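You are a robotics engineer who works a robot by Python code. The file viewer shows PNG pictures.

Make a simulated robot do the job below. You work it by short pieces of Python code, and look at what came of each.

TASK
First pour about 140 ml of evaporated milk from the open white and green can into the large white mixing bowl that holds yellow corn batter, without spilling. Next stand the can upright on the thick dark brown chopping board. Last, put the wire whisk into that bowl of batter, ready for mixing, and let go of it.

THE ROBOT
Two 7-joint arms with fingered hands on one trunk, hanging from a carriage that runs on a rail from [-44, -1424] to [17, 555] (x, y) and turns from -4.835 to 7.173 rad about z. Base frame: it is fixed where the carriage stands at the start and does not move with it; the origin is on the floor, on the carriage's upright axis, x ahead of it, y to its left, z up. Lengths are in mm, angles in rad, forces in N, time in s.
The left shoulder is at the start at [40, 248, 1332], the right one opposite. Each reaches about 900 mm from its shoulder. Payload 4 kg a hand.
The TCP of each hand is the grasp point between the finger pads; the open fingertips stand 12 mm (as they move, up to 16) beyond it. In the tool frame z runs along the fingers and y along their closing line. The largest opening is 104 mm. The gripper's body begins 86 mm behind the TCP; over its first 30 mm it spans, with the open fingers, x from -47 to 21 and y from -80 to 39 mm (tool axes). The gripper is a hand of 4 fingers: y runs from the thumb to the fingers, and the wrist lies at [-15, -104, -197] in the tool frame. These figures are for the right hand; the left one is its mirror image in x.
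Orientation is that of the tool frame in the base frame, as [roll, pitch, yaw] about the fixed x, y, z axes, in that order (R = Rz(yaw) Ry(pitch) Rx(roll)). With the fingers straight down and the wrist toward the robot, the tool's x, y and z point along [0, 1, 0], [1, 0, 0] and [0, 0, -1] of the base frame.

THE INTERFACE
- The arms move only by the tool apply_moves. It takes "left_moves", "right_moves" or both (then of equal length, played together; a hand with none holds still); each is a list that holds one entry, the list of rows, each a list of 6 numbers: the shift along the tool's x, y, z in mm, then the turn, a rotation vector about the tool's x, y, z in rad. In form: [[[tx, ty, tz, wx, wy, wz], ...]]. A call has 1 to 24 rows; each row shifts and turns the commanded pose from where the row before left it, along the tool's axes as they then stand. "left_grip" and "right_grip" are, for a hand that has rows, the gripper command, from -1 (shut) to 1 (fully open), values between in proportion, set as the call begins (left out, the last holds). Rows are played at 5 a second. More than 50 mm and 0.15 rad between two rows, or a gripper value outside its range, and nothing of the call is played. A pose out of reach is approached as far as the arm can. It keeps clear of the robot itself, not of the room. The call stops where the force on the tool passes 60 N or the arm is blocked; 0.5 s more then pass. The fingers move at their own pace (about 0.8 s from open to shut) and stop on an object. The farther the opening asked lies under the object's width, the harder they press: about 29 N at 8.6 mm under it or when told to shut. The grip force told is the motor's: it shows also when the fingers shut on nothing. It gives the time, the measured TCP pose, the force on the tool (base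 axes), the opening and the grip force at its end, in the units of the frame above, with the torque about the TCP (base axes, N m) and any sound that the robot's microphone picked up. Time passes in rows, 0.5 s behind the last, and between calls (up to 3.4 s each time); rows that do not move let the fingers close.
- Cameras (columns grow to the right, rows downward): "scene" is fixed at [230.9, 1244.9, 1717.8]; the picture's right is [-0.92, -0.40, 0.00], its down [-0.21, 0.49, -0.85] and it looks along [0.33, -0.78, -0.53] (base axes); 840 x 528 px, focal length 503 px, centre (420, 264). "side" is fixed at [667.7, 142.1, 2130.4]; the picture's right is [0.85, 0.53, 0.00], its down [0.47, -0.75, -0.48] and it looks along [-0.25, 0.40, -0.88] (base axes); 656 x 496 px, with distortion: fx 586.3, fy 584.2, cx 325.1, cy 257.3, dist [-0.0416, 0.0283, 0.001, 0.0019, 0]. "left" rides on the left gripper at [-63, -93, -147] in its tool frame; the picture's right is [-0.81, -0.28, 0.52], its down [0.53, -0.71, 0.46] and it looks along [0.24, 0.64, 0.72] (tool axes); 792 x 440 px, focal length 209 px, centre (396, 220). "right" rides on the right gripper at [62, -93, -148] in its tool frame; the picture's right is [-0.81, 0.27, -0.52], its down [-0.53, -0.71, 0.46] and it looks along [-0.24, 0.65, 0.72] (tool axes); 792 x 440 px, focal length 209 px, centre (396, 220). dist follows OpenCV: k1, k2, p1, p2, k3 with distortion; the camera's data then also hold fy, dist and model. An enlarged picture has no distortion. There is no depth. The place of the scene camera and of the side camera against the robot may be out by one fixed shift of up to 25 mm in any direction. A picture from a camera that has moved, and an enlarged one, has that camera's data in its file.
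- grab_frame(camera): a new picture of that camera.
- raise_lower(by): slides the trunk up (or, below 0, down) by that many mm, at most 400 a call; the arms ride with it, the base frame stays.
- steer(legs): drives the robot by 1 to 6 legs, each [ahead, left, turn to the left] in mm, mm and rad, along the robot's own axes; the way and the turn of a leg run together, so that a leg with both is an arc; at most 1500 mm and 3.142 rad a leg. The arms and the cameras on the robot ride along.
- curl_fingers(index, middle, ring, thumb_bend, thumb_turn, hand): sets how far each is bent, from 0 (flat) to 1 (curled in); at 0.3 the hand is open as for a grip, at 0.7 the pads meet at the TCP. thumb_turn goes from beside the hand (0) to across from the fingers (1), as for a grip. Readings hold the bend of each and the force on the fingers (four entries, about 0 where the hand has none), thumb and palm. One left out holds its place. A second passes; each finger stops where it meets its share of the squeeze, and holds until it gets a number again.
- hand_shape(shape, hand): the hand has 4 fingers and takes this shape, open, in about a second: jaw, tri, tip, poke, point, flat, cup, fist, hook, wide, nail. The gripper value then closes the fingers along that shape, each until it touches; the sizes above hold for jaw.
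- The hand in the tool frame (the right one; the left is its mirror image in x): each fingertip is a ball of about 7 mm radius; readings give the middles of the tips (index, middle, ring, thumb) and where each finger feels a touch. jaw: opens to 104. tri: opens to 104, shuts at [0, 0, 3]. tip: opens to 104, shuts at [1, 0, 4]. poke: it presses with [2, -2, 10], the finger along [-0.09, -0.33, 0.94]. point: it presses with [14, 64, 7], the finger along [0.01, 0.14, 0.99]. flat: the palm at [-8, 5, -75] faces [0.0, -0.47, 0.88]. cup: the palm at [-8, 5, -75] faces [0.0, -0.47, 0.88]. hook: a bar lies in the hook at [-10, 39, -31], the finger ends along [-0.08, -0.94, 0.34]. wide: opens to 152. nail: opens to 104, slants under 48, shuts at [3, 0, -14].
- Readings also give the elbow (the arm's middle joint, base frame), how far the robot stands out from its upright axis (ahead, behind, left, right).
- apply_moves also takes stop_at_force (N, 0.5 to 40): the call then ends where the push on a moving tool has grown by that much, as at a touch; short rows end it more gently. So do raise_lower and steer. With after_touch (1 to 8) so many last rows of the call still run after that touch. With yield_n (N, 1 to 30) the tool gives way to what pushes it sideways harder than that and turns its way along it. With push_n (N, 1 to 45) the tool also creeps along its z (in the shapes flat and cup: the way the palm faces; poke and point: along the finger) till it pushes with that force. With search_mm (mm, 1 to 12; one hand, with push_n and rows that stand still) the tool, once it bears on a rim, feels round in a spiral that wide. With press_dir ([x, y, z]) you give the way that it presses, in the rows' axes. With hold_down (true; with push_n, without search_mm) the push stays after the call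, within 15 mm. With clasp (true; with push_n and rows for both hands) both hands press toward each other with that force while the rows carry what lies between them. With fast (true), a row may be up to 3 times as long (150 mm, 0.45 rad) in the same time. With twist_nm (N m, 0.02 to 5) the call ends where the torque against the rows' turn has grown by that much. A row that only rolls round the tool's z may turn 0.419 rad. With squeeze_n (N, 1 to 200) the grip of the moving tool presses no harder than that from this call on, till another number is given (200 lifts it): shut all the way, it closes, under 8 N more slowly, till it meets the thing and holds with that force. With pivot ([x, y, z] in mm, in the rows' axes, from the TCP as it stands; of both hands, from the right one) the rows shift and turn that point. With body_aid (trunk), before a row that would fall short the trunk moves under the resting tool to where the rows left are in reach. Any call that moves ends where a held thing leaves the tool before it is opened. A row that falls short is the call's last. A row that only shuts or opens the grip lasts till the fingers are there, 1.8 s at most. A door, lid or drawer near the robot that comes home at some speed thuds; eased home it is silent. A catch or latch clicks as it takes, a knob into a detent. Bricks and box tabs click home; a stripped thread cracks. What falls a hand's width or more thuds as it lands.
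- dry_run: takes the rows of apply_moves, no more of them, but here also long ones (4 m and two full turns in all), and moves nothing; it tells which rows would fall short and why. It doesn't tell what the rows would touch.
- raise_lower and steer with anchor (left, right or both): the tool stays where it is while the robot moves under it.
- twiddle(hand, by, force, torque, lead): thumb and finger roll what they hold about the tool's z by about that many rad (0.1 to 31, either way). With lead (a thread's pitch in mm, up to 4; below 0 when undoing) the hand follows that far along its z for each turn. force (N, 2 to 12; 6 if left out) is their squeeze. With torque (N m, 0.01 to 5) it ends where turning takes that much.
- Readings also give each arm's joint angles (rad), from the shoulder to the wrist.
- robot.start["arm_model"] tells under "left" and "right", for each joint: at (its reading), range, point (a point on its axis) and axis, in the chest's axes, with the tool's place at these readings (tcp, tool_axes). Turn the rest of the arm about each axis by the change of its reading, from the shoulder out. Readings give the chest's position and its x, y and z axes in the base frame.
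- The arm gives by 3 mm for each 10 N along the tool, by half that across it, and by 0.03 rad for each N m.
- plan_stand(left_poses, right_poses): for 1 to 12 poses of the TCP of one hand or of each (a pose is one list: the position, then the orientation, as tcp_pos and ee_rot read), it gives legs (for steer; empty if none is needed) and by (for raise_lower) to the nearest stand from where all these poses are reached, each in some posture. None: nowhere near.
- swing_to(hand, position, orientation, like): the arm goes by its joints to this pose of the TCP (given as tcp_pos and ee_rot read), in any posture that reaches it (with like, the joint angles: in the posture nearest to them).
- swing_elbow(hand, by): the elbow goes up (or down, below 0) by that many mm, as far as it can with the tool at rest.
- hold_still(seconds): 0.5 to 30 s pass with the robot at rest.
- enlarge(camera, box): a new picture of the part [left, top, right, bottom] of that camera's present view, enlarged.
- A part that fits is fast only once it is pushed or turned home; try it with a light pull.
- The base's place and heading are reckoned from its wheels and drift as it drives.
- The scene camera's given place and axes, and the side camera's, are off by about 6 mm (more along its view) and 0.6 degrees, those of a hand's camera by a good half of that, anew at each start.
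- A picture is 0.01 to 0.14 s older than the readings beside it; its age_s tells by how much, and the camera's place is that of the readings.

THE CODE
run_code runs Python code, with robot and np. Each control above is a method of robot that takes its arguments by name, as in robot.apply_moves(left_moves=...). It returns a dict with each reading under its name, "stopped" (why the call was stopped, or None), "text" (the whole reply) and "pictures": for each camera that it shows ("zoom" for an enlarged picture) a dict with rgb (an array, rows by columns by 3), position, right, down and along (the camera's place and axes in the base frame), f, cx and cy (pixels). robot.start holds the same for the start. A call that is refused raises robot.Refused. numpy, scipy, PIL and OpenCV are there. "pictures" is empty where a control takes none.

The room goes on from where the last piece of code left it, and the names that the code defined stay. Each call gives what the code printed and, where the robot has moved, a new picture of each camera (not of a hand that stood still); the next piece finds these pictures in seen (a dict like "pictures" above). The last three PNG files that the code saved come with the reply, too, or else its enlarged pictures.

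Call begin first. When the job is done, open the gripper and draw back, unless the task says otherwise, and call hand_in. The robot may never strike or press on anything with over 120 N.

Request:
begin()

```text
The code runs in /workdir/runs/start0.
clock: 0.0
left_tcp_pos: [389.7, 488.7, 1379.2]
left_ee_rot: [3.14, 0.001, 1.57]
left_ft_force: [-0.7, 0.0, -1.0]
left_ft_torque: [-0.01, 0.03, 0.0]
left_width: 103.6
left_finger_force: 0.0
left_shape: jaw
left_bend: [0.3, 0.3, 0.3, 0.3, 0.97]
left_finger forces: [0.1, 0.0, 0.1, 0.1, 0.0, 0.0]
left_fingertips: [[-5.8, 58.7, 2.8], [11.0, 58.2, 3.5], [28.3, 60.0, -0.1], [0.0, -59.1, 2.4]]
left_joint angles: [0.295, 1.395, 0.592, 1.951, 1.503, -1.85, 0.29]
left_elbow: [76.9, 573.4, 1298.6]
right_tcp_pos: [634.0, 48.4, 1502.5]
right_ee_rot: [3.141, 0.001, 1.57]
right_ft_force: [0.1, 0.1, -0.6]
right_ft_torque: [0.01, -0.03, -0.04]
right_width: 103.7
right_finger_force: 0.0
right_shape: jaw
right_bend: [0.3, 0.3, 0.3, 0.3, 0.97]
right_finger forces: [0.0, 0.0, 0.0, 0.0, 0.1, 0.0]
right_fingertips: [[5.8, 57.6, 3.0], [-11.6, 58.9, 4.2], [-28.0, 58.6, -0.4], [-0.3, -59.1, 2.0]]
right_joint angles: [2.187, -0.209, -1.464, 0.429, -1.686, 1.59, -2.505]
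right_elbow: [293.0, -152.8, 1514.8]
trunk travel left (down, up): [-454.0, 309.0]
robot x, y, heading: [-0.1, 1.1, -0.003]
stands out: [711.0, 94.0, 638.0, 315.0]
chest position: [-1.4, 0.6, 1332.0]
chest axes: [[1.0, 0.0, 0.0], [0.0, 1.0, 0.0], [0.0, 0.0, 1.0]]
at 0 s; pictures: scene, right, left, side
```

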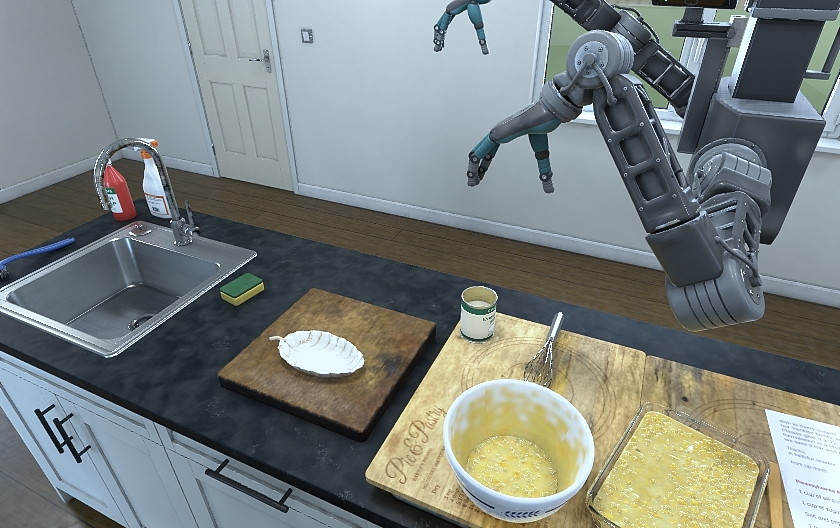

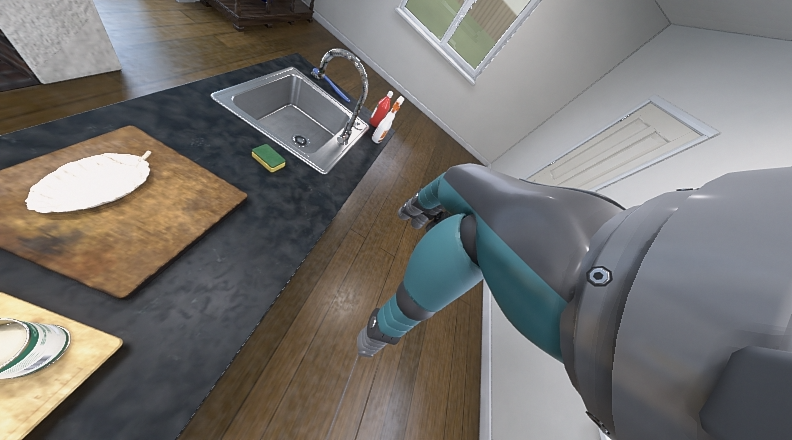

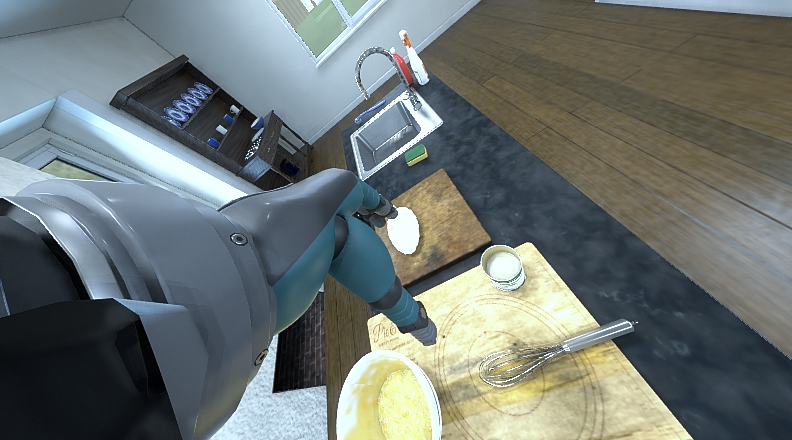

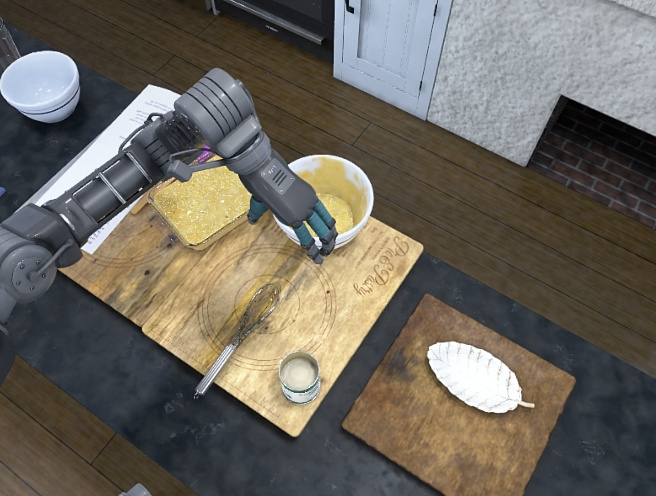

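```python
import numpy as np, json
from PIL import Image
st=robot.start
print(st.keys())
for k,p in st['pictures'].items():
    print(k,{a:b for a,b in p.items() if a!='rgb'})
print(st['arm_model'])
r=robot.enlarge(camera='scene',box=[420,260,620,410]); Image.fromarray(r['pictures']['zoom']['rgb']).save('a.png')
print({a:b for a,b in r['pictures']['zoom'].items() if a!='rgb'}, r['pictures']['zoom']['rgb'].shape)
z_scene=r['pictures']['zoom']
r=robot.enlarge(camera='side',box=[180,260,360,420]); Image.fromarray(r['pictures']['zoom']['rgb']).save('b.png')
z_side=r['pictures']['zoom']
r=robot.enlarge(camera='left',box=[450,220,650,400]); Image.fromarray(r['pictures']['zoom']['rgb']).save('c.png')
z_left=r['pictures']['zoom']
```

```text
dict_keys(['stopped', 'text', 'clock', 'left_tcp_pos', 'left_ee_rot', 'left_ft_force', 'left_ft_torque', 'left_width', 'left_finger_force', 'left_shape', 'left_bend', 'left_finger forces', 'left_fingertips', 'left_joint angles', 'left_elbow', 'right_tcp_pos', 'right_ee_rot', 'right_ft_force', 'right_ft_torque', 'right_width', 'right_finger_force', 'right_shape', 'right_bend', 'right_finger forces', 'right_fingertips', 'right_joint angles', 'right_elbow', 'trunk travel left (down, up)', 'robot x, y, heading', 'stands out', 'chest position', 'chest axes', 'pictures', 'arm_model'])
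scene {'position': array([ 230.9, 1244.9, 1717.8]), 'right': array([-0.9184, -0.3958,  0.    ]), 'down': array([-0.2111,  0.4899, -0.8459]), 'along': array([ 0.3348, -0.7768, -0.5334]), 'f': 503.1, 'cx': 420.0, 'cy': 264.0, 'age_s': 0.015}
right {'position': array([ 543. ,  109.5, 1648.8]), 'right': array([ 0.2764, -0.8102,  0.5169]), 'down': array([-0.7125, -0.5337, -0.4555]), 'along': array([ 0.6449, -0.2424, -0.7248]), 'f': 208.8, 'cx': 396.0, 'cy': 220.0, 'age_s': 0.033}
left {'position': array([ 296.3,  426.7, 1528.3]), 'right': array([-0.276 , -0.8093, -0.5185]), 'down': array([-0.7123,  0.5344, -0.4551]), 'along': array([ 0.6453,  0.2437, -0.724 ]), 'f': 208.8, 'cx': 396.0, 'cy': 220.0, 'age_s': 0.024}
side {'position': array([ 667.7,  142.1, 2130.4]), 'right': array([0.8484, 0.5293, 0.    ]), 'down': array([ 0.4656, -0.7463, -0.4756]), 'along': array([-0.2518,  0.4035, -0.8797]), 'f': 586.3, 'cx': 325.1, 'cy': 257.3, 'fy': 584.2, 'dist': array([-0.0416,  0.0283,  0.001 ,  0.0019,  0.    ]), 'model': 'radial', 'age_s': 0.035}
{'left': {'at': [0.29583, 1.39504, 0.59149, 1.95041, 1.50203, -1.8497, 0.28955], 'range': [[-1.15192, 2.96706], [-0.40143, 2.56563], [-2.56563, 2.56563], [0.03491, 2.51327], [-2.86234, 2.86234], [-2.00713, 2.00713], [-3.00197, 3.00197]], 'point': [[40.0, 176.5, 0.0], [40.0, 248.3, 0.0], [45.0, 344.1, -16.3], [76.0, 570.8, -30.6], [148.8, 569.1, 60.5], [285.1, 503.5, 245.6], [318.2, 503.5, 201.6]], 'axis': [[0.0, -1.0, 0.0], [0.9566, 0.0, 0.2915], [-0.0509, -0.9846, 0.1672], [0.7716, -0.1451, -0.6193], [-0.57, 0.2744, -0.7745], [-0.2286, -0.9583, -0.1713], [-0.6018, 0.0008, 0.7987]], 'slides': [False, False, False, False, False, False, False], 'tcp': [389.5, 488.4, 48.3], 'tool_axes': [[0.0006, 1.0, -0.0005], [1.0, -0.0006, -0.0001], [-0.0001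, -0.0005, -1.0]]}, 'right': {'at': [2.1869, -0.20909, -1.46363, 0.43022, -1.68581, 1.59069, -2.50472], 'range': [[-1.15192, 2.96706], [-0.40143, 2.56563], [-2.56563, 2.56563], [0.03491, 2.51327], [-2.86234, 2.86234], [-2.00713, 2.00713], [-3.00197, 3.00197]], 'point': [[40.0, -176.5, 0.0], [40.0, -248.3, 0.0], [117.7, -228.1, 55.0], [292.0, -151.0, 182.5], [379.5, -108.7, 246.9], [530.0, 33.3, 366.5], [563.1, 33.4, 322.6]], 'axis': [[0.0, -1.0, 0.0], [0.5779, 0.0, -0.8161], [0.7984, 0.2076, 0.5653], [-0.5564, -0.1047, 0.8243], [0.6296, 0.5942, 0.5005], [-0.4747, 0.8042, -0.3576], [0.6023, 0.0006, -0.7983]], 'slides': [False, False, False, False, False, False, False], 'tcp': [634.5, 48.5, 169.4], 'tool_axes': [[0.0, 1.0, 0.0007], [1.0, 0.0, 0.0006], [0.0006, 0.0007, -1.0]]}}
{'position': array([ 230.9, 1244.9, 1717.8]), 'right': array([-0.9184, -0.3958,  0.    ]), 'down': array([-0.2111,  0.4899, -0.8459]), 'along': array([ 0.3348, -0.7768, -0.5334]), 'f': 1770.9, 'cx': 68.0, 'cy': 14.1, 'age_s': 0.015} (528, 840, 3)
at 0 s; pictures: a.png, b.png, c.png
```

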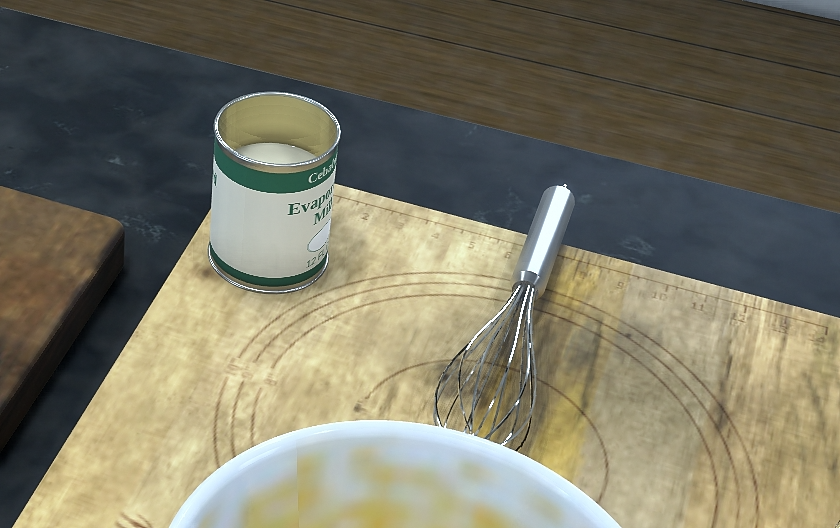

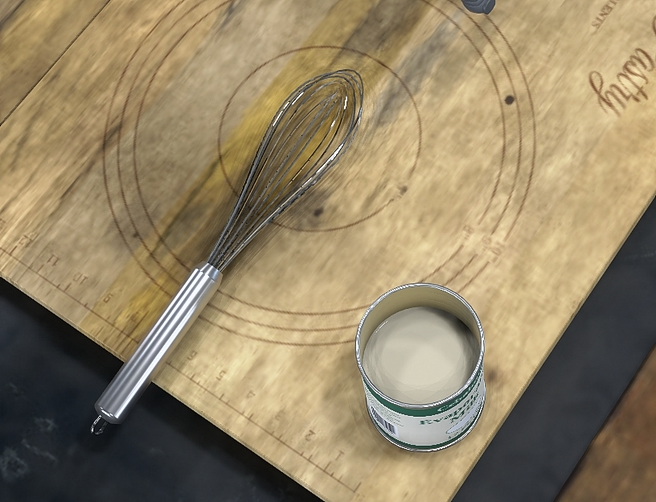

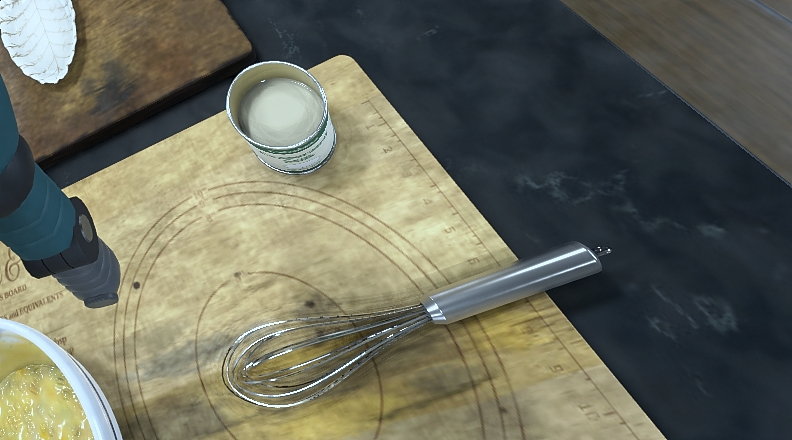

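```python
import cv2
from scipy.spatial.transform import Rotation as Rot
from scipy.optimize import least_squares
np.set_printoptions(precision=3,suppress=True,linewidth=150)
def ray(c,u,v):
    if 'dist' in c and c.get('dist') is not None:
        K=np.array([[c['f'],0,c['cx']],[0,c.get('fy',c['f']),c['cy']],[0,0,1]])
        x,y=cv2.undistortPoints(np.array([[[u,v]]],float),K,np.array(c['dist']))[0,0]
    else:
        x=(u-c['cx'])/c['f']; y=(v-c['cy'])/c.get('fy',c['f'])
    d=np.array(c['right'])*x+np.array(c['down'])*y+np.array(c['along'])
    return np.array(c['position'],float),d/np.linalg.norm(d)
def proj(c,P):
    P=np.atleast_2d(P)-c['position']
    Q=np.stack([P@c['right'],P@c['down'],P@c['along']],1)
    if 'dist' in c and c.get('dist') is not None:
        K=np.array([[c['f'],0,c['cx']],[0,c.get('fy',c['f']),c['cy']],[0,0,1]])
        return cv2.projectPoints(Q,np.zeros(3),np.zeros(3),K,np.array(c['dist']))[0][:,0]
    return np.stack([c['cx']+c['f']*Q[:,0]/Q[:,2],c['cy']+c.get('fy',c['f'])*Q[:,1]/Q[:,2]],1)
def tri(*obs):
    A=np.zeros((3,3));b=np.zeros(3)
    rs=[ray(*o) for o in obs]
    for p,d in rs:
        M=np.eye(3)-np.outer(d,d);A+=M;b+=M@p
    X=np.linalg.solve(A,b)
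    return X,[round(float(np.linalg.norm(np.cross(X-p,d))),1) for p,d in rs]
def onz(c,u,v,z):
    p,d=ray(c,u,v);return p+d*(z-p[2])/d[2]
P0=st['pictures']
print('can top',tri((z_scene,277.5,130),(z_side,420,346),(z_left,277,104)))
print('whisk neck',tri((z_scene,526,285),(z_side,211,266),(z_left,425,310)))
print('whisk end',tri((z_scene,563,191),(z_side,106,415),(z_left,595,257)))
print('spot',tri((z_side,317,212),(z_left,310,304)))
print('spot2',tri((z_side,509,100),(z_left,136,285)))
print('board corner',tri((P0['side'],296,436),(P0['left'],529,242),(P0['right'],123,342)))
print('dark corner near',tri((P0['side'],342,426),(P0['left'],491,240),(P0['right'],122,295),(P0['scene'],436,323)))
print('dark corner far',tri((P0['side'],428,294),(P0['scene'],364,433)))
print('dark corner far2',tri((P0['side'],576,377),(P0['scene'],218,374),(P0['right'],131,125)))
print('dark corner near2',tri((P0['left'],443,169),(P0['scene'],313,288),(P0['right'],247,196)))
r=robot.enlarge(camera='scene',box=[420,360,620,528]); Image.fromarray(r['pictures']['zoom']['rgb']).save('a.png')
z_scene2=r['pictures']['zoom']
r=robot.enlarge(camera='side',box=[250,140,400,270]); Image.fromarray(r['pictures']['zoom']['rgb']).save('b.png')
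z_side2=r['pictures']['zoom']
r=robot.enlarge(camera='scene',box=[445,278,515,348]); Image.fromarray(r['pictures']['zoom']['rgb']).save('c.png')
z_scene3=r['pictures']['zoom']
```

```text
can top (array([ 452.509,  398.855, 1084.085]), [6.8, 4.0, 8.6])
whisk neck (array([ 296.412,  392.015, 1012.652]), [3.9, 6.7, 7.9])
whisk end (array([ 292.916,  280.429, 1001.934]), [5.6, 6.9, 10.5])
spot (array([321.975, 467.084, 971.046]), [4.0, 4.0])
spot2 (array([388.417, 603.549, 977.986]), [2.5, 2.5])
board corner (array([493.801, 314.187, 969.14 ]), [5.0, 4.1, 5.1])
dark corner near (array([557.44 , 380.625, 965.865]), [7.6, 8.8, 4.2, 6.9])
dark corner far (array([571.526, 719.346, 960.809]), [1.7, 1.7])
dark corner far2 (array([912.822, 711.699, 965.139]), [3.9, 5.1, 8.5])
dark corner near2 (array([897.66 , 372.72 , 961.704]), [9.3, 13.8, 4.7])
at 0 s; pictures: a.png, b.png, c.png
```

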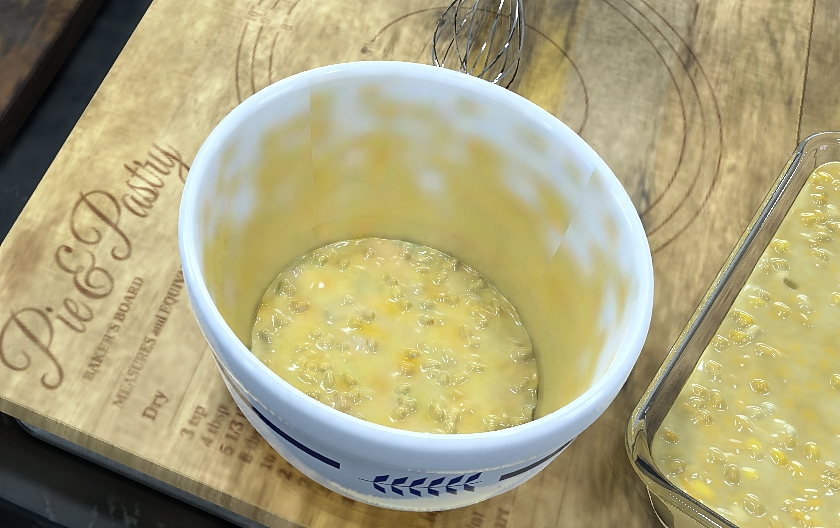

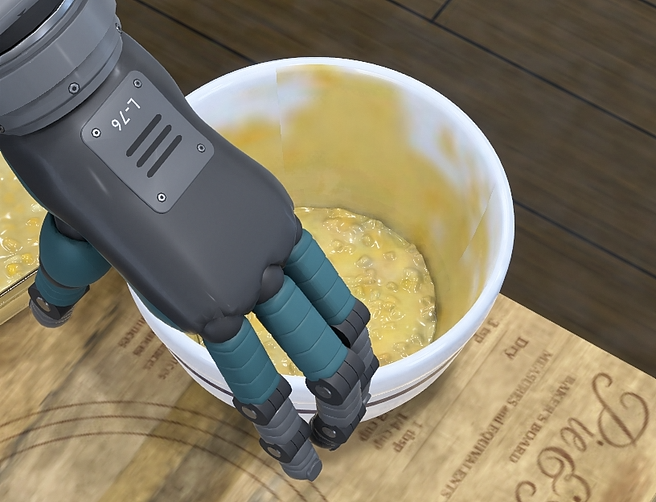

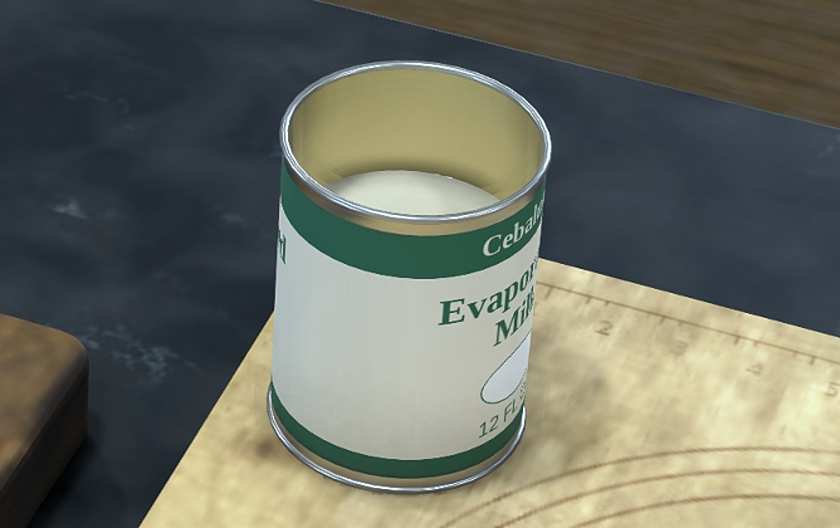

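```python
def fitcirc(obs,x0,fix=None):
    # obs: list of (cam, pts) ; horizontal circle x,y,z,r
    def full(x):
        y=np.array(x,float)
        if fix:
            for k,v in fix.items(): y[k]=v
        return y
    def res(x):
        x=full(x);o=[]
        for c,pts in obs:
            for u,v in pts:
                P=onz(c,u,v,x[2]); o.append(np.hypot(*(P[:2]-x[:2]))-x[3])
        return o
    s=least_squares(res,x0);return full(s.x),np.round(s.fun,1)
sc_rim=[(279,133),(300,92),(350,68),(410,60),(470,70),(525,101),(551,150),(535,192),(490,214),(430,221),(360,210),(305,181)]
sd_rim=[(355,342),(372,302),(420,282),(465,300),(485,345),(468,390),(422,409),(375,391)]
lf_rim=[(226,102),(238,74),(272,61),(310,73),(328,108),(316,138),(283,151),(243,136)]
print(fitcirc([(z_scene3,sc_rim),(z_side,sd_rim),(z_left,lf_rim)],[452,398,1084,37]))
print(fitcirc([(z_scene3,sc_rim),(z_side,sd_rim)],[452,398,1084,37]))
for c,p in [(z_scene3,sc_rim),(z_side,sd_rim),(z_left,lf_rim)]:
    print(fitcirc([(c,p)],[452,398,1084,37],{2:1080}))
b_sc=[(178,225),(205,140),(280,80),(375,60),(480,78),(570,128),(632,200),(654,275),(630,360),(560,430),(450,457),(340,435),(235,360),(190,290)]
b_sd=[(187,95),(250,65),(320,57),(400,74),(470,122),(510,190),(512,240),(490,310),(440,365),(385,390),(140,315)]
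print(fitcirc([(z_scene2,b_sc),(z_side2,b_sd)],[300,700,1100,110]))
bat_sc=[(252,335),(275,278),(320,247),(370,237),(430,248),(490,285),(528,335),(539,385)]
bat_sd=[(300,207),(350,209),(400,232),(428,270),(437,310),(433,342)]
print(fitcirc([(z_scene2,bat_sc),(z_side2,bat_sd)],[300,700,1000,70]))
```

```text
(array([ 453.128,  398.843, 1089.42 ,   38.342]), array([  4.8,   5.2,   4.1,   3.1,   0.8,  -3. ,  -5.3,  -4. ,  -3.5,  -2.4,   0.1,   2.7,   1.4,  -1.1,  -4.3,  -4.6,  -1.2,   3.3,   4.4,   3.6,
         1. ,  -6.4, -12.8,  -9.4,  -0.4,   6.8,   9.8,   7.1]))
(array([ 456.769,  395.693, 1088.057,   38.524]), array([ 2.1,  1.7,  0.7,  0.5, -0.5, -2.4, -2.8, -0.7, -0.5, -0.2,  0.7,  1.6,  2.7,  3.1,  0.7, -2.1, -3.1, -1.5, -0.7,  0.8]))
(array([ 461.594,  385.589, 1080.   ,   39.016]), array([ 0.1,  0. , -0.3,  0.5,  0.4, -0.7, -0.7,  0.9,  0.4, -0.2, -0.3, -0.1]))
(array([ 452.463,  396.649, 1080.   ,   38.75 ]), array([-0.1,  0.7,  0.1, -0.6, -0.2,  0.9, -0. , -0.7]))
(array([ 447.308,  405.004, 1080.   ,   37.632]), array([ 0.1,  0.7, -0.2, -0.3, -0.3,  0.6,  0.3, -0.9]))
(array([ 293.236,  731.106, 1106.533,  111.071]), array([ 0.9,  0.7,  1. ,  1.1,  0.2, -0.9, -1.7, -2.8, -4.5, -1.3,  1.6,  2.6,  1.3,  1.3,  2.7,  3.2,  2.1,  0.1, -2.4, -2.9, -4.4, -2.3,  1.2,
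        1.6,  1.8]))
(array([ 293.954,  732.516, 1018.389,   69.618]), array([ 1.9,  1.5,  0.6,  0.3, -0.8, -1.4, -0.1,  0.8,  1. ,  0.5,  0. , -2. , -1.9, -0.2]))
at 0 s; pictures: none, as the robot has not moved
```

```python
AM=st['arm_model']
def fk(hand,q,chestp=np.zeros(3),chestR=np.eye(3)):
    m=AM[hand];R=np.eye(3);t=np.zeros(3);pts=[];axs=[]
    for i in range(7):
        a=np.array(m['axis'][i]);a=a/np.linalg.norm(a);p=np.array(m['point'][i])
        pts.append(R@p+t);axs.append(R@a)
        Ri=Rot.from_rotvec(a*(q[i]-m['at'][i])).as_matrix()
        t=t+R@(p-Ri@p);R=R@Ri
    tcp=R@np.array(m['tcp'])+t;T=R@np.array(m['tool_axes']).T
    return chestR@tcp+chestp,chestR@T,np.array([chestR@p+chestp for p in pts])
def Rz(a):return Rot.from_euler('z',a).as_matrix()
def RV(v):return Rot.from_rotvec(np.array(v,float)).as_matrix()
def rpy(R):return Rot.from_matrix(R).as_euler('xyz').tolist()
def Rm(e):return Rot.from_euler('xyz',e).as_matrix()
def ik(hand,p,R,cp,cR,q0,w=0.5):
    rg=np.array(AM[hand]['range']);q0=np.clip(q0,rg[:,0]+1e-3,rg[:,1]-1e-3)
    def res(q):
        a,b,_=fk(hand,q,cp,cR)
        return np.r_[a-p,200*Rot.from_matrix(b@R.T).as_rotvec(),w*(q-q0)]
    s=least_squares(res,q0,bounds=(rg[:,0],rg[:,1]),max_nfev=60)
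    return s.x,np.linalg.norm(s.fun[:6])
def margin(hand,q):
    rg=np.array(AM[hand]['range']);return np.minimum(q-rg[:,0],rg[:,1]-q).min()
print(fk('right',st['right_joint angles'],np.array(st['chest position'])))
def sideR(az,pitch):
    # tool x up, z horizontal; az = azimuth of the hand's (forearm) axis ; pitch down about horizontal axis normal to it
    f=np.array([np.cos(az),np.sin(az),0]);l=np.array([-np.sin(az),np.cos(az),0])
    z=0.8*f+0.6*l;x=np.array([0,0,1.]);y=np.cross(z,x)
    return RV(l*pitch)@np.stack([x,y,z],1)
rng=np.random.default_rng(0)
def iks(hand,p,R,cp,cR,n=12):
    rg=np.array(AM[hand]['range']);out=[]
    for i in range(n):
        q,e=ik(hand,p,R,cp,cR,rng.uniform(rg[:,0],rg[:,1])*0.7,w=0.05)
        if e<1: out.append(q)
    return out
cp=np.array([0,-100,1332.]);cR=Rz(np.pi/2)
for q in iks('right',np.array([450,400,1035]),sideR(np.radians(80),0.15),cp,cR):
    print(q,fk('right',q,cp,cR)[2][3],round(margin('right',q),2))
```

```text
(array([ 633.479,   48.684, 1501.595]), array([[ 0.001,  1.   ,  0.001],
       [ 1.   , -0.001,  0.001],
       [ 0.001,  0.001, -1.   ]]), array([[  38.6  , -175.9  , 1332.   ],
       [  38.6  , -247.7  , 1332.   ],
       [ 116.296, -227.509, 1387.009],
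       [ 290.595, -150.427, 1514.521],
       [ 378.146, -108.268, 1578.944],
       [ 528.823,   33.486, 1698.613],
       [ 561.955,   33.577, 1654.737]]))
[-0.014 -0.302  0.843  2.006 -2.176  0.802 -2.712] [ 173.738  -43.934 1015.046] 0.1
[ 1.45  -0.278  2.325  2.006  0.281 -1.641 -0.655] [ 180.703  253.366 1272.751] 0.12
[-0.48   0.403  0.36   2.006  0.295 -0.219  1.788] [ 385.467 -170.355 1057.621] 0.51
[-0.469  0.376  0.372  2.006  0.387 -0.227  1.675] [ 377.88  -168.977 1053.414] 0.51
[-0.359  0.144  0.488  2.006 -2.288  0.373 -2.131] [ 309.282 -146.723 1023.718] 0.51
[-0.37   0.165  0.477  2.006 -2.31   0.357 -2.09 ] [ 315.639 -149.519 1025.848] 0.51
[ 0.828  1.552 -1.695  2.006 -0.928 -0.938 -2.294] [ 572.232  -35.701 1304.512] 0.51
[ 0.302  1.551 -1.164  2.006 -0.931 -0.93  -2.301] [ 572.223  -38.043 1302.515] 0.51
[-0.037 -0.281  0.819  2.006  0.97  -0.779  0.452] [ 179.774  -50.839 1013.413] 0.12
[ 1.419  1.547 -2.294  2.006  2.217  0.947  0.857] [ 572.201  -32.579 1307.21 ] 0.27
at 0 s; pictures: none, as the robot has not moved
```

```python
r=robot.enlarge(camera='scene',box=[440,20,680,210]); Image.fromarray(r['pictures']['zoom']['rgb']).save('a.png')
r=robot.enlarge(camera='scene',box=[410,0,520,70]); Image.fromarray(r['pictures']['zoom']['rgb']).save('b.png')
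r=robot.enlarge(camera='scene',box=[200,270,460,450]); Image.fromarray(r['pictures']['zoom']['rgb']).save('c.png')
for k in ['scene','side']:
    print(k,proj(P0[k],[st['left_tcp_pos'],st['right_tcp_pos']]))
```

```text
scene [[514.018 191.975]
 [464.1    55.319]]
side [[289.838 236.625]
 [239.096 646.728]]
at 0 s; pictures: a.png, b.png, c.png
```

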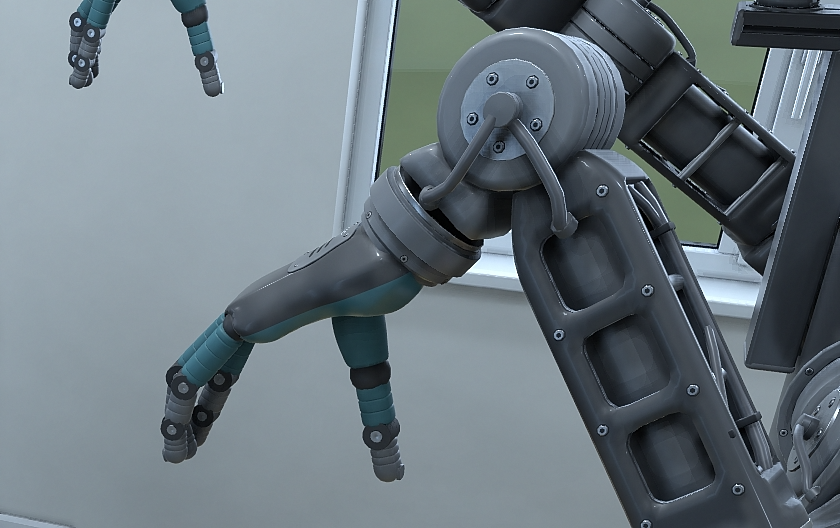

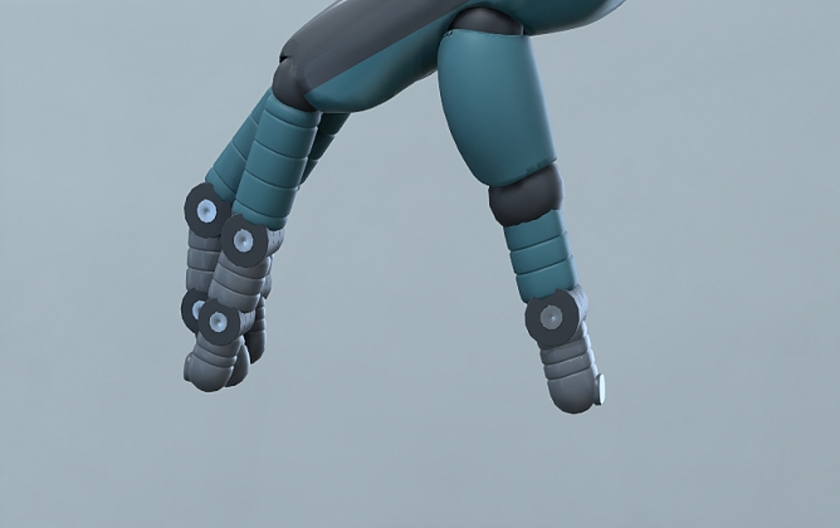

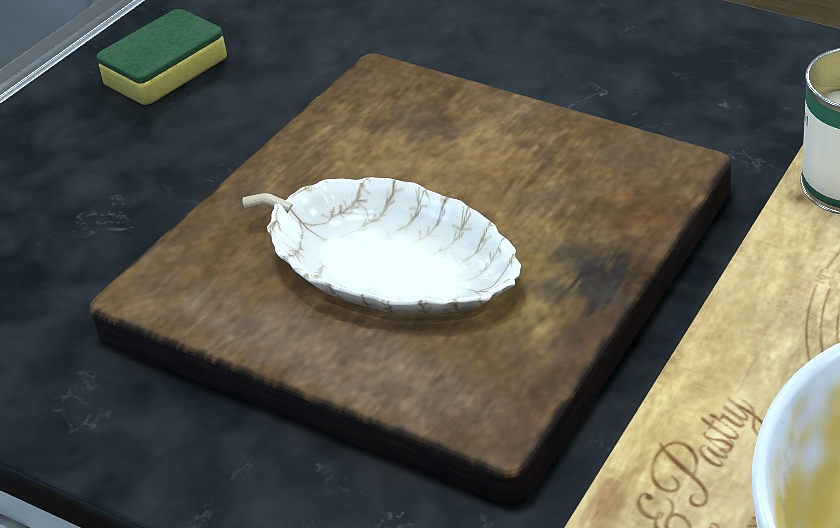

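```python
def show(r,h='right'):
    print('stopped:',r.get('stopped'),'clock',r.get('clock'))
    for k in ['tcp_pos','ee_rot','ft_force','ft_torque','width','finger_force','finger forces','bend','fingertips','joint angles','elbow']:
        if h+'_'+k in r: print(' ',k,r[h+'_'+k])
    for k in ['robot x, y, heading','chest position','chest axes']:
        if k in r: print(' ',k,r[k])
print(onz(P0['side'],5,70,935),onz(P0['side'],45,110,935))
r=robot.steer(legs=[[-3,-100,0],[0,0,1.571]])
print(r['text'])
last=r
```

```text
[-774.955  724.262  935.   ] [-564.745  674.912  935.   ]
clock: 5.1
left_tcp_pos: [-505.0, 272.6, 1380.7]
left_ee_rot: [3.141, -0.001, -3.106]
left_ft_force: [-0.4, -0.1, -0.3]
left_ft_torque: [-0.01, -0.01, 0.02]
left_width: 103.6
left_finger_force: 0.1
left_shape: jaw
left_bend: [0.3, 0.3, 0.3, 0.3, 0.97]
left_finger forces: [0.0, 0.0, 0.0, 0.0, 0.1, 0.0]
left_fingertips: [[-5.8, 58.7, 2.8], [11.0, 58.2, 3.5], [28.3, 60.0, -0.1], [0.0, -59.1, 2.4]]
left_joint angles: [0.297, 1.395, 0.592, 1.951, 1.503, -1.85, 0.29]
left_elbow: [-574.6, -45.3, 1300.3]
right_tcp_pos: [-74.2, 532.6, 1501.2]
right_ee_rot: [-3.141, 0.0, -3.107]
right_ft_force: [-0.2, 0.3, 0.3]
right_ft_torque: [-0.04, 0.03, 0.03]
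right_width: 103.7
right_finger_force: 0.3
right_shape: jaw
right_bend: [0.3, 0.3, 0.3, 0.3, 0.97]
right_finger forces: [0.1, 0.1, 0.0, 0.0, 0.0, 0.0]
right_fingertips: [[5.8, 57.6, 3.0], [-11.6, 58.9, 4.2], [-28.0, 58.6, -0.4], [-0.3, -59.1, 2.0]]
right_joint angles: [2.187, -0.209, -1.464, 0.429, -1.686, 1.592, -2.505]
right_elbow: [138.7, 199.1, 1515.8]
trunk travel left (down, up): [-454.0, 309.0]
robot x, y, heading: [-1.8, -99.2, 1.608]
stands out: [711.0, 94.0, 638.0, 315.0]
chest position: [-2.4, -97.9, 1330.8]
chest axes: [[-0.0351, 0.9994, 0.0001], [-0.9994, -0.0351, -0.0001], [-0.0001, -0.0001, 1.0]]
at 5 s; pictures: scene, right, left, side
```

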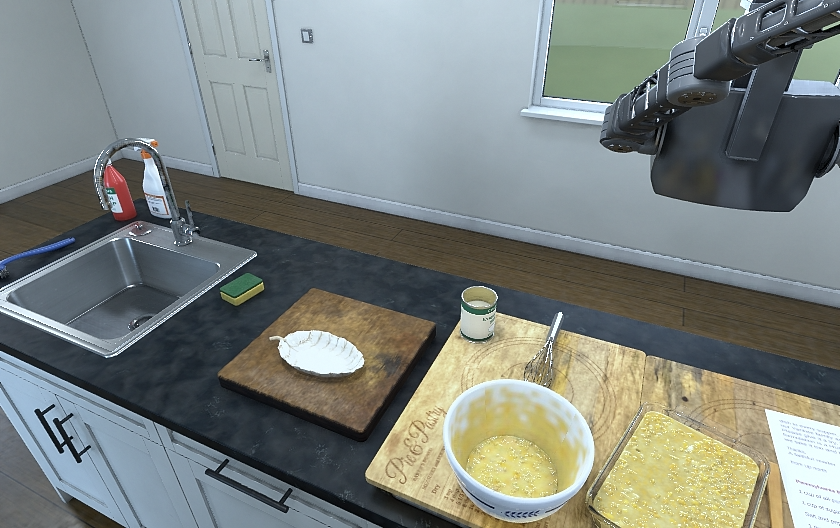

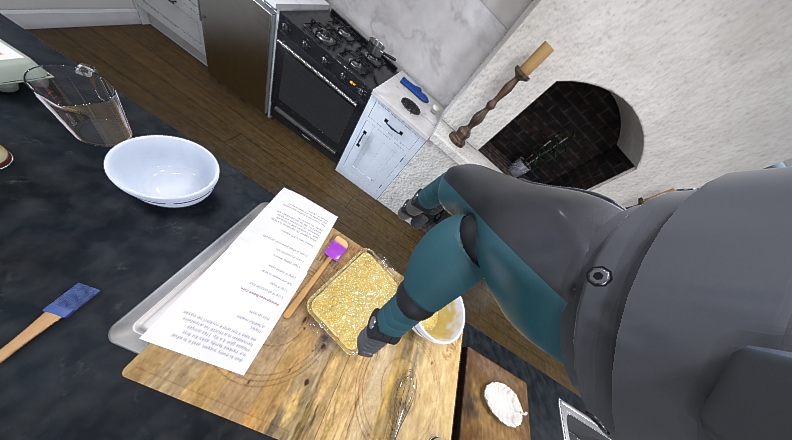

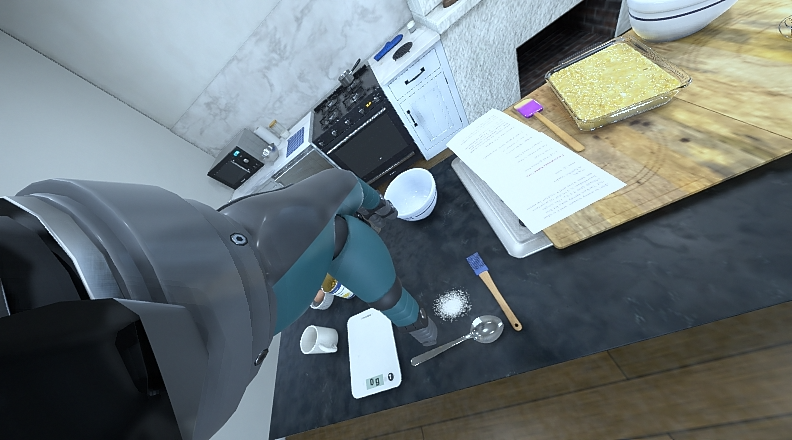

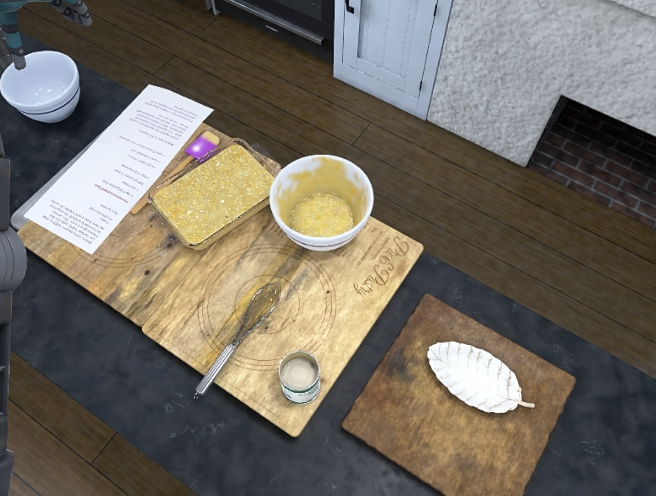

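```python
ref0=dict(seen)
def chest(r):return np.array(r['chest position']),np.array(r['chest axes']).T
cp,cR=chest(last)
print(fk('right',last['right_joint angles'],cp,cR)[0])
q=np.array([-0.48,0.403,0.36,2.006,0.295,-0.219,1.788])
def rep(name,p,R,q):
    q,e=ik('right',np.array(p,float),R,cp,cR,q,w=2)
    pts=fk('right',q,cp,cR)[2]
    print(name,q,'err %.1f'%e,'elb',pts[3].round(),'wr',pts[5].round(),'m %.2f'%margin('right',q));return q
Rg=sideR(np.radians(85),0.14)
q=rep('look',[430,400,1250],sideR(np.radians(85),0.6),q);qlook=q
q=rep('pre',[470,310,1037],Rg,q)
q=rep('grasp',[450,402,1037],Rg,q)
q=rep('lift',[450,420,1170],Rg,q)
Rp=sideR(np.radians(100),0.14)
q=rep('over',[380,700,1190],Rp,q)
d=np.array([np.cos(np.radians(170)),np.sin(np.radians(170)),0]);ax=np.cross([0,0,1],d)
for t in [20,40,60,70]:
    q=rep('tilt%d'%t,[330,720,1170],RV(ax*np.radians(t))@Rp,q)
q=rep('over',[380,700,1190],Rp,q)
q=rep('place',[640,445,1028],sideR(np.radians(70),0.14),q)
r=robot.enlarge(camera='side',box=[250,140,400,270]); Image.fromarray(r['pictures']['zoom']['rgb']).save('a.png');z_side2=r['pictures']['zoom']
r=robot.enlarge(camera='side',box=[250,335,350,415]); Image.fromarray(r['pictures']['zoom']['rgb']).save('b.png');z_side3=r['pictures']['zoom']
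```

```text
[ -72.485  534.596 1500.271]
look [-0.344  0.961  0.763  2.314  0.936 -1.288  1.951] err 0.0 elb [ 524.  -75. 1165.] wr [ 448.  207. 1362.] m 0.20
pre [-0.944  0.534  0.543  2.093  0.627  0.078  1.704] err 0.1 elb [ 430. -247. 1150.] wr [ 485.   88. 1053.] m 0.21
grasp [-0.573  0.518  0.401  1.982  0.544 -0.124  1.665] err 0.0 elb [ 420. -169. 1084.] wr [ 465.  180. 1053.] m 0.53
lift [-0.501  0.61   0.575  2.202  0.584 -0.477  1.782] err 0.0 elb [ 447. -143. 1094.] wr [ 465.  198. 1186.] m 0.31
over [ 0.644  0.47   0.035  1.215  1.011 -0.577  0.962] err 0.1 elb [ 385.  154. 1118.] wr [ 452.  489. 1206.] m 0.87
tilt20 [ 0.711  0.417 -0.082  1.221  0.636 -0.623  0.999] err 0.0 elb [ 366.  173. 1125.] wr [ 391.  511. 1222.] m 0.82
tilt40 [ 0.764  0.451 -0.185  1.257  0.416 -0.733  0.954] err 0.0 elb [ 373.  181. 1139.] wr [ 367.  515. 1252.] m 0.85
tilt60 [ 0.824  0.472 -0.307  1.273  0.225 -0.835  0.875] err 0.0 elb [ 375.  191. 1153.] wr [ 336.  521. 1272.] m 0.87
tilt70 [ 0.856  0.476 -0.374  1.273  0.136 -0.881  0.827] err 0.0 elb [ 375.  196. 1160.] wr [ 318.  524. 1277.] m 0.88
over [ 0.656  0.369  0.17   1.215  0.943 -0.656  0.869] err 0.0 elb [ 359.  162. 1111.] wr [ 452.  489. 1206.] m 0.77
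place [-0.022  0.285  0.785  1.525  1.169 -0.475  0.619] err 0.0 elb [ 356.  -30. 1025.] wr [ 597.  226. 1044.] m 0.69
at 5 s; pictures: a.png, b.png
```

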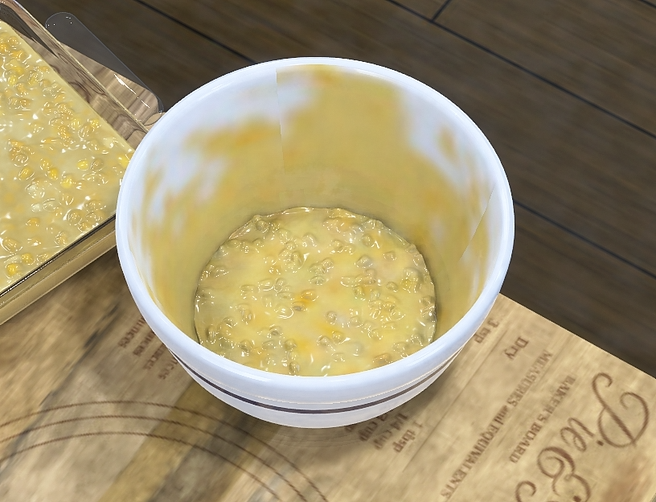

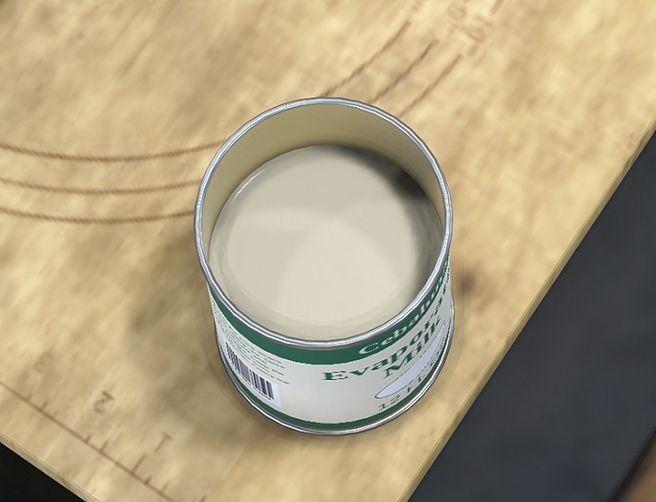

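```python
Rl=sideR(np.radians(85),0.6)
q=rep('look',[450,470,1330],Rl,qlook)
r=robot.swing_to(hand='right',position=[450,470,1330],orientation=rpy(Rl),like=q.tolist())
show(r);last=r
```

```text
look [-0.248  1.392  0.674  2.024  1.146 -1.156  2.062] err 0.0 elb [ 566.  -24. 1287.] wr [ 468.  277. 1442.] m 0.49
stopped: None clock 11.3
  tcp_pos [450.6, 469.7, 1328.3]
  ee_rot [-2.5, -0.971, 1.484]
  ft_force [0.0, 0.1, 0.1]
  ft_torque [0.0, 0.01, -0.01]
  width 103.5
  finger_force 0.2
  finger forces [0.0, 0.0, 0.1, 0.0, 0.0, 0.0]
  bend [0.3, 0.3, 0.3, 0.3, 0.97]
  fingertips [[5.8, 57.6, 3.0], [-11.6, 58.9, 4.2], [-27.6, 60.4, 0.2], [-0.3, -59.1, 2.0]]
  joint angles [0.429, 2.014, -0.372, 2.025, 1.41, -0.623, 2.267]
  elbow [544.9, -68.2, 1461.5]
  robot x, y, heading [-1.8, -99.2, 1.608]
  chest position [-3.3, -98.5, 1332.6]
  chest axes [[-0.0352, 0.9994, 0.0], [-0.9994, -0.0352, 0.0], [0.0, 0.0, 1.0]]
at 11 s; pictures: scene, right, side
```

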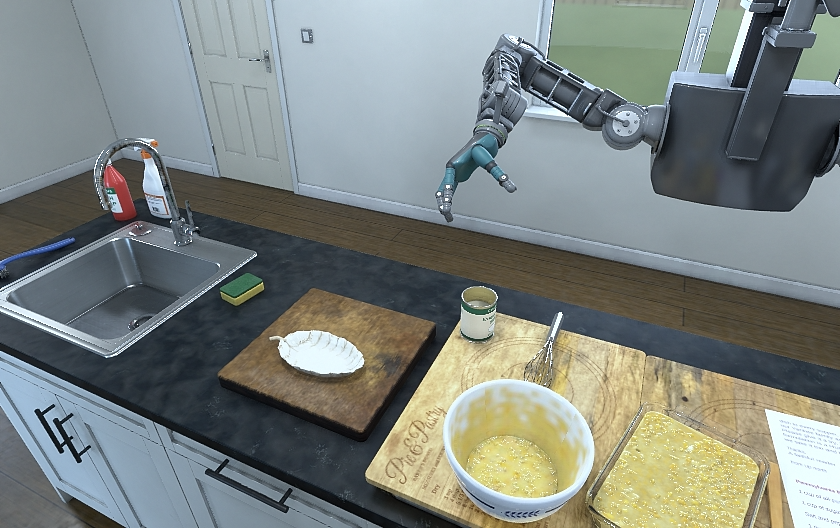

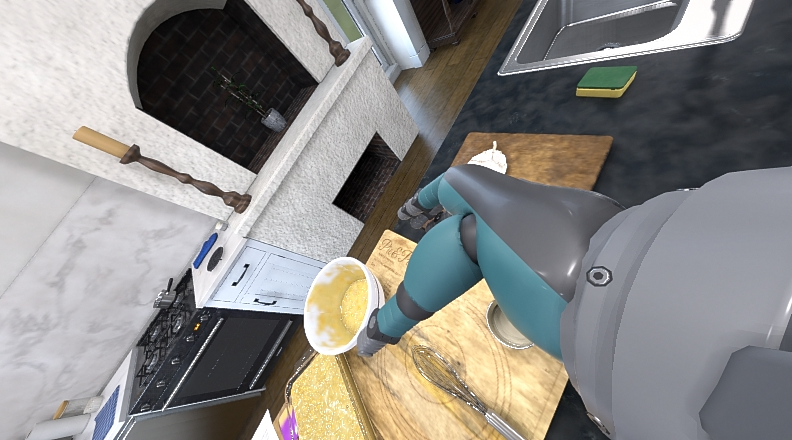

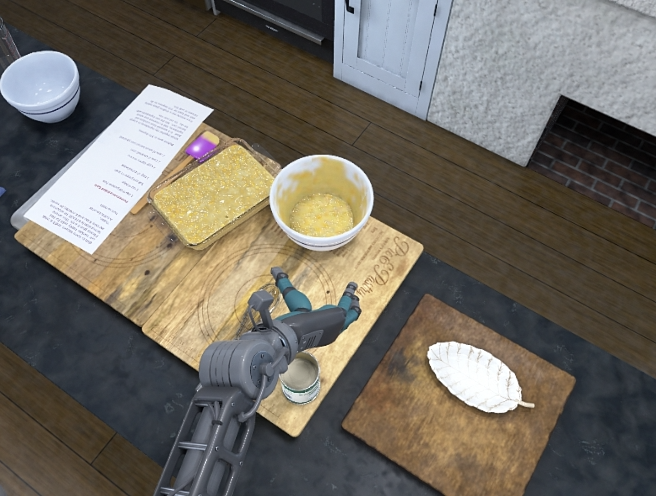

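```python
def pose(r=None,h='right'):
    r=r or last
    return np.array(r[h+'_tcp_pos'],float),Rm(r[h+'_ee_rot'])
def rows_of(p,R,poses):
    rows=[]
    for p2,R2 in poses:
        rows.append(np.r_[R.T@(p2-p),Rot.from_matrix(R.T@R2).as_rotvec()].tolist());p,R=p2,R2
    return rows
def interp(p,R,p2,R2,step=30,astep=0.1,smooth=False,n=None):
    p2=np.array(p2,float);w=Rot.from_matrix(R2@R.T).as_rotvec()
    k=1.5 if smooth else 1
    if n is None: n=max(1,int(np.ceil(k*max(np.linalg.norm(p2-p)/step,np.linalg.norm(w)/astep))))
    s=np.arange(1,n+1)/n
    if smooth: s=3*s**2-2*s**3
    return [(p+(p2-p)*t,RV(w*t)@R) for t in s]
def play(rows,h='right',**kw):
    global last
    for i in range(0,len(rows),24):
        r=robot.apply_moves(**{h+'_moves':[rows[i:i+24]]},**kw);last=r
        if r['stopped']: print('STOPPED',r['stopped']);break
    return r
def goto(p2,R2=None,h='right',step=30,astep=0.1,smooth=True,n=None,**kw):
    p,R=pose(h=h)
    if R2 is None:R2=R
    return play(rows_of(p,R,interp(p,R,p2,R2,step,astep,smooth,n)),h,**kw)
def zoom(cam,box,name=None):
    z=robot.enlarge(camera=cam,box=[int(round(b)) for b in box])['pictures']['zoom']
    if name: Image.fromarray(z['rgb']).save(name)
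    return z
camref={'scene':P0['scene'],'side':P0['side']}
def zoomat(cam,P,half,name=None,c=None):
    if c is None:
        c=camref[cam] if cam in camref else robot.grab_frame(camera=cam)['pictures'][cam]
    u,v=proj(c,P)[0];H,W=c['rgb'].shape[:2]
    hw=half*W/H
    u=np.clip(u,hw,W-hw);v=np.clip(v,half,H-half)
    return zoom(cam,[u-hw,v-half,u+hw,v+half],name)
def mark(z,pts,name=None,col=(255,0,0),rad=3,im=None):
    im=z['rgb'].copy() if im is None else im
    for u,v in proj(z,np.array(pts)):
        if abs(u)<5000 and abs(v)<5000: cv2.circle(im,(int(round(u*8)),int(round(v*8))),int(rad*8),col,1,cv2.LINE_AA,3)
    if name: Image.fromarray(im).save(name)
    return im
def tips(r=None,h='right'):
    r=r or last;p,R=pose(r,h);return np.array(r[h+'_fingertips'])@R.T+p
r=goto([480,400,1190],sideR(np.radians(85),0.6));show(r)
views=[]
zs=zoomat('scene',pose()[0],45);mark(zs,tips(),'a.png')
zd=zoomat('side',pose()[0],55);mark(zd,tips(),'b.png')
zr=zoomat('right',[450,402,1040],90,'c.png')
views.append((last,zs,zd,zr))
```

```text
stopped: None clock 13.4
  tcp_pos [480.8, 399.5, 1191.0]
  ee_rot [-2.499, -0.972, 1.485]
  ft_force [0.7, 0.3, 0.3]
  ft_torque [-0.01, -0.01, 0.01]
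  width 103.5
  finger_force 0.0
  finger forces [0.1, 0.1, 0.0, 0.0, 0.1, 0.0]
  bend [0.3, 0.3, 0.3, 0.3, 0.97]
  fingertips [[5.8, 57.6, 3.0], [-11.6, 58.9, 4.2], [-27.6, 60.4, 0.2], [-0.3, -59.1, 2.0]]
  joint angles [0.74, 2.059, -1.056, 2.197, 0.82, -0.347, 2.634]
  elbow [544.4, -113.2, 1438.5]
  robot x, y, heading [-1.8, -99.2, 1.608]
  chest position [-3.3, -98.4, 1332.6]
  chest axes [[-0.0353, 0.9994, 0.0], [-0.9994, -0.0353, 0.0], [0.0, 0.0, 1.0]]
at 13 s; pictures: scene, right, side, a.png, b.png, c.png
```

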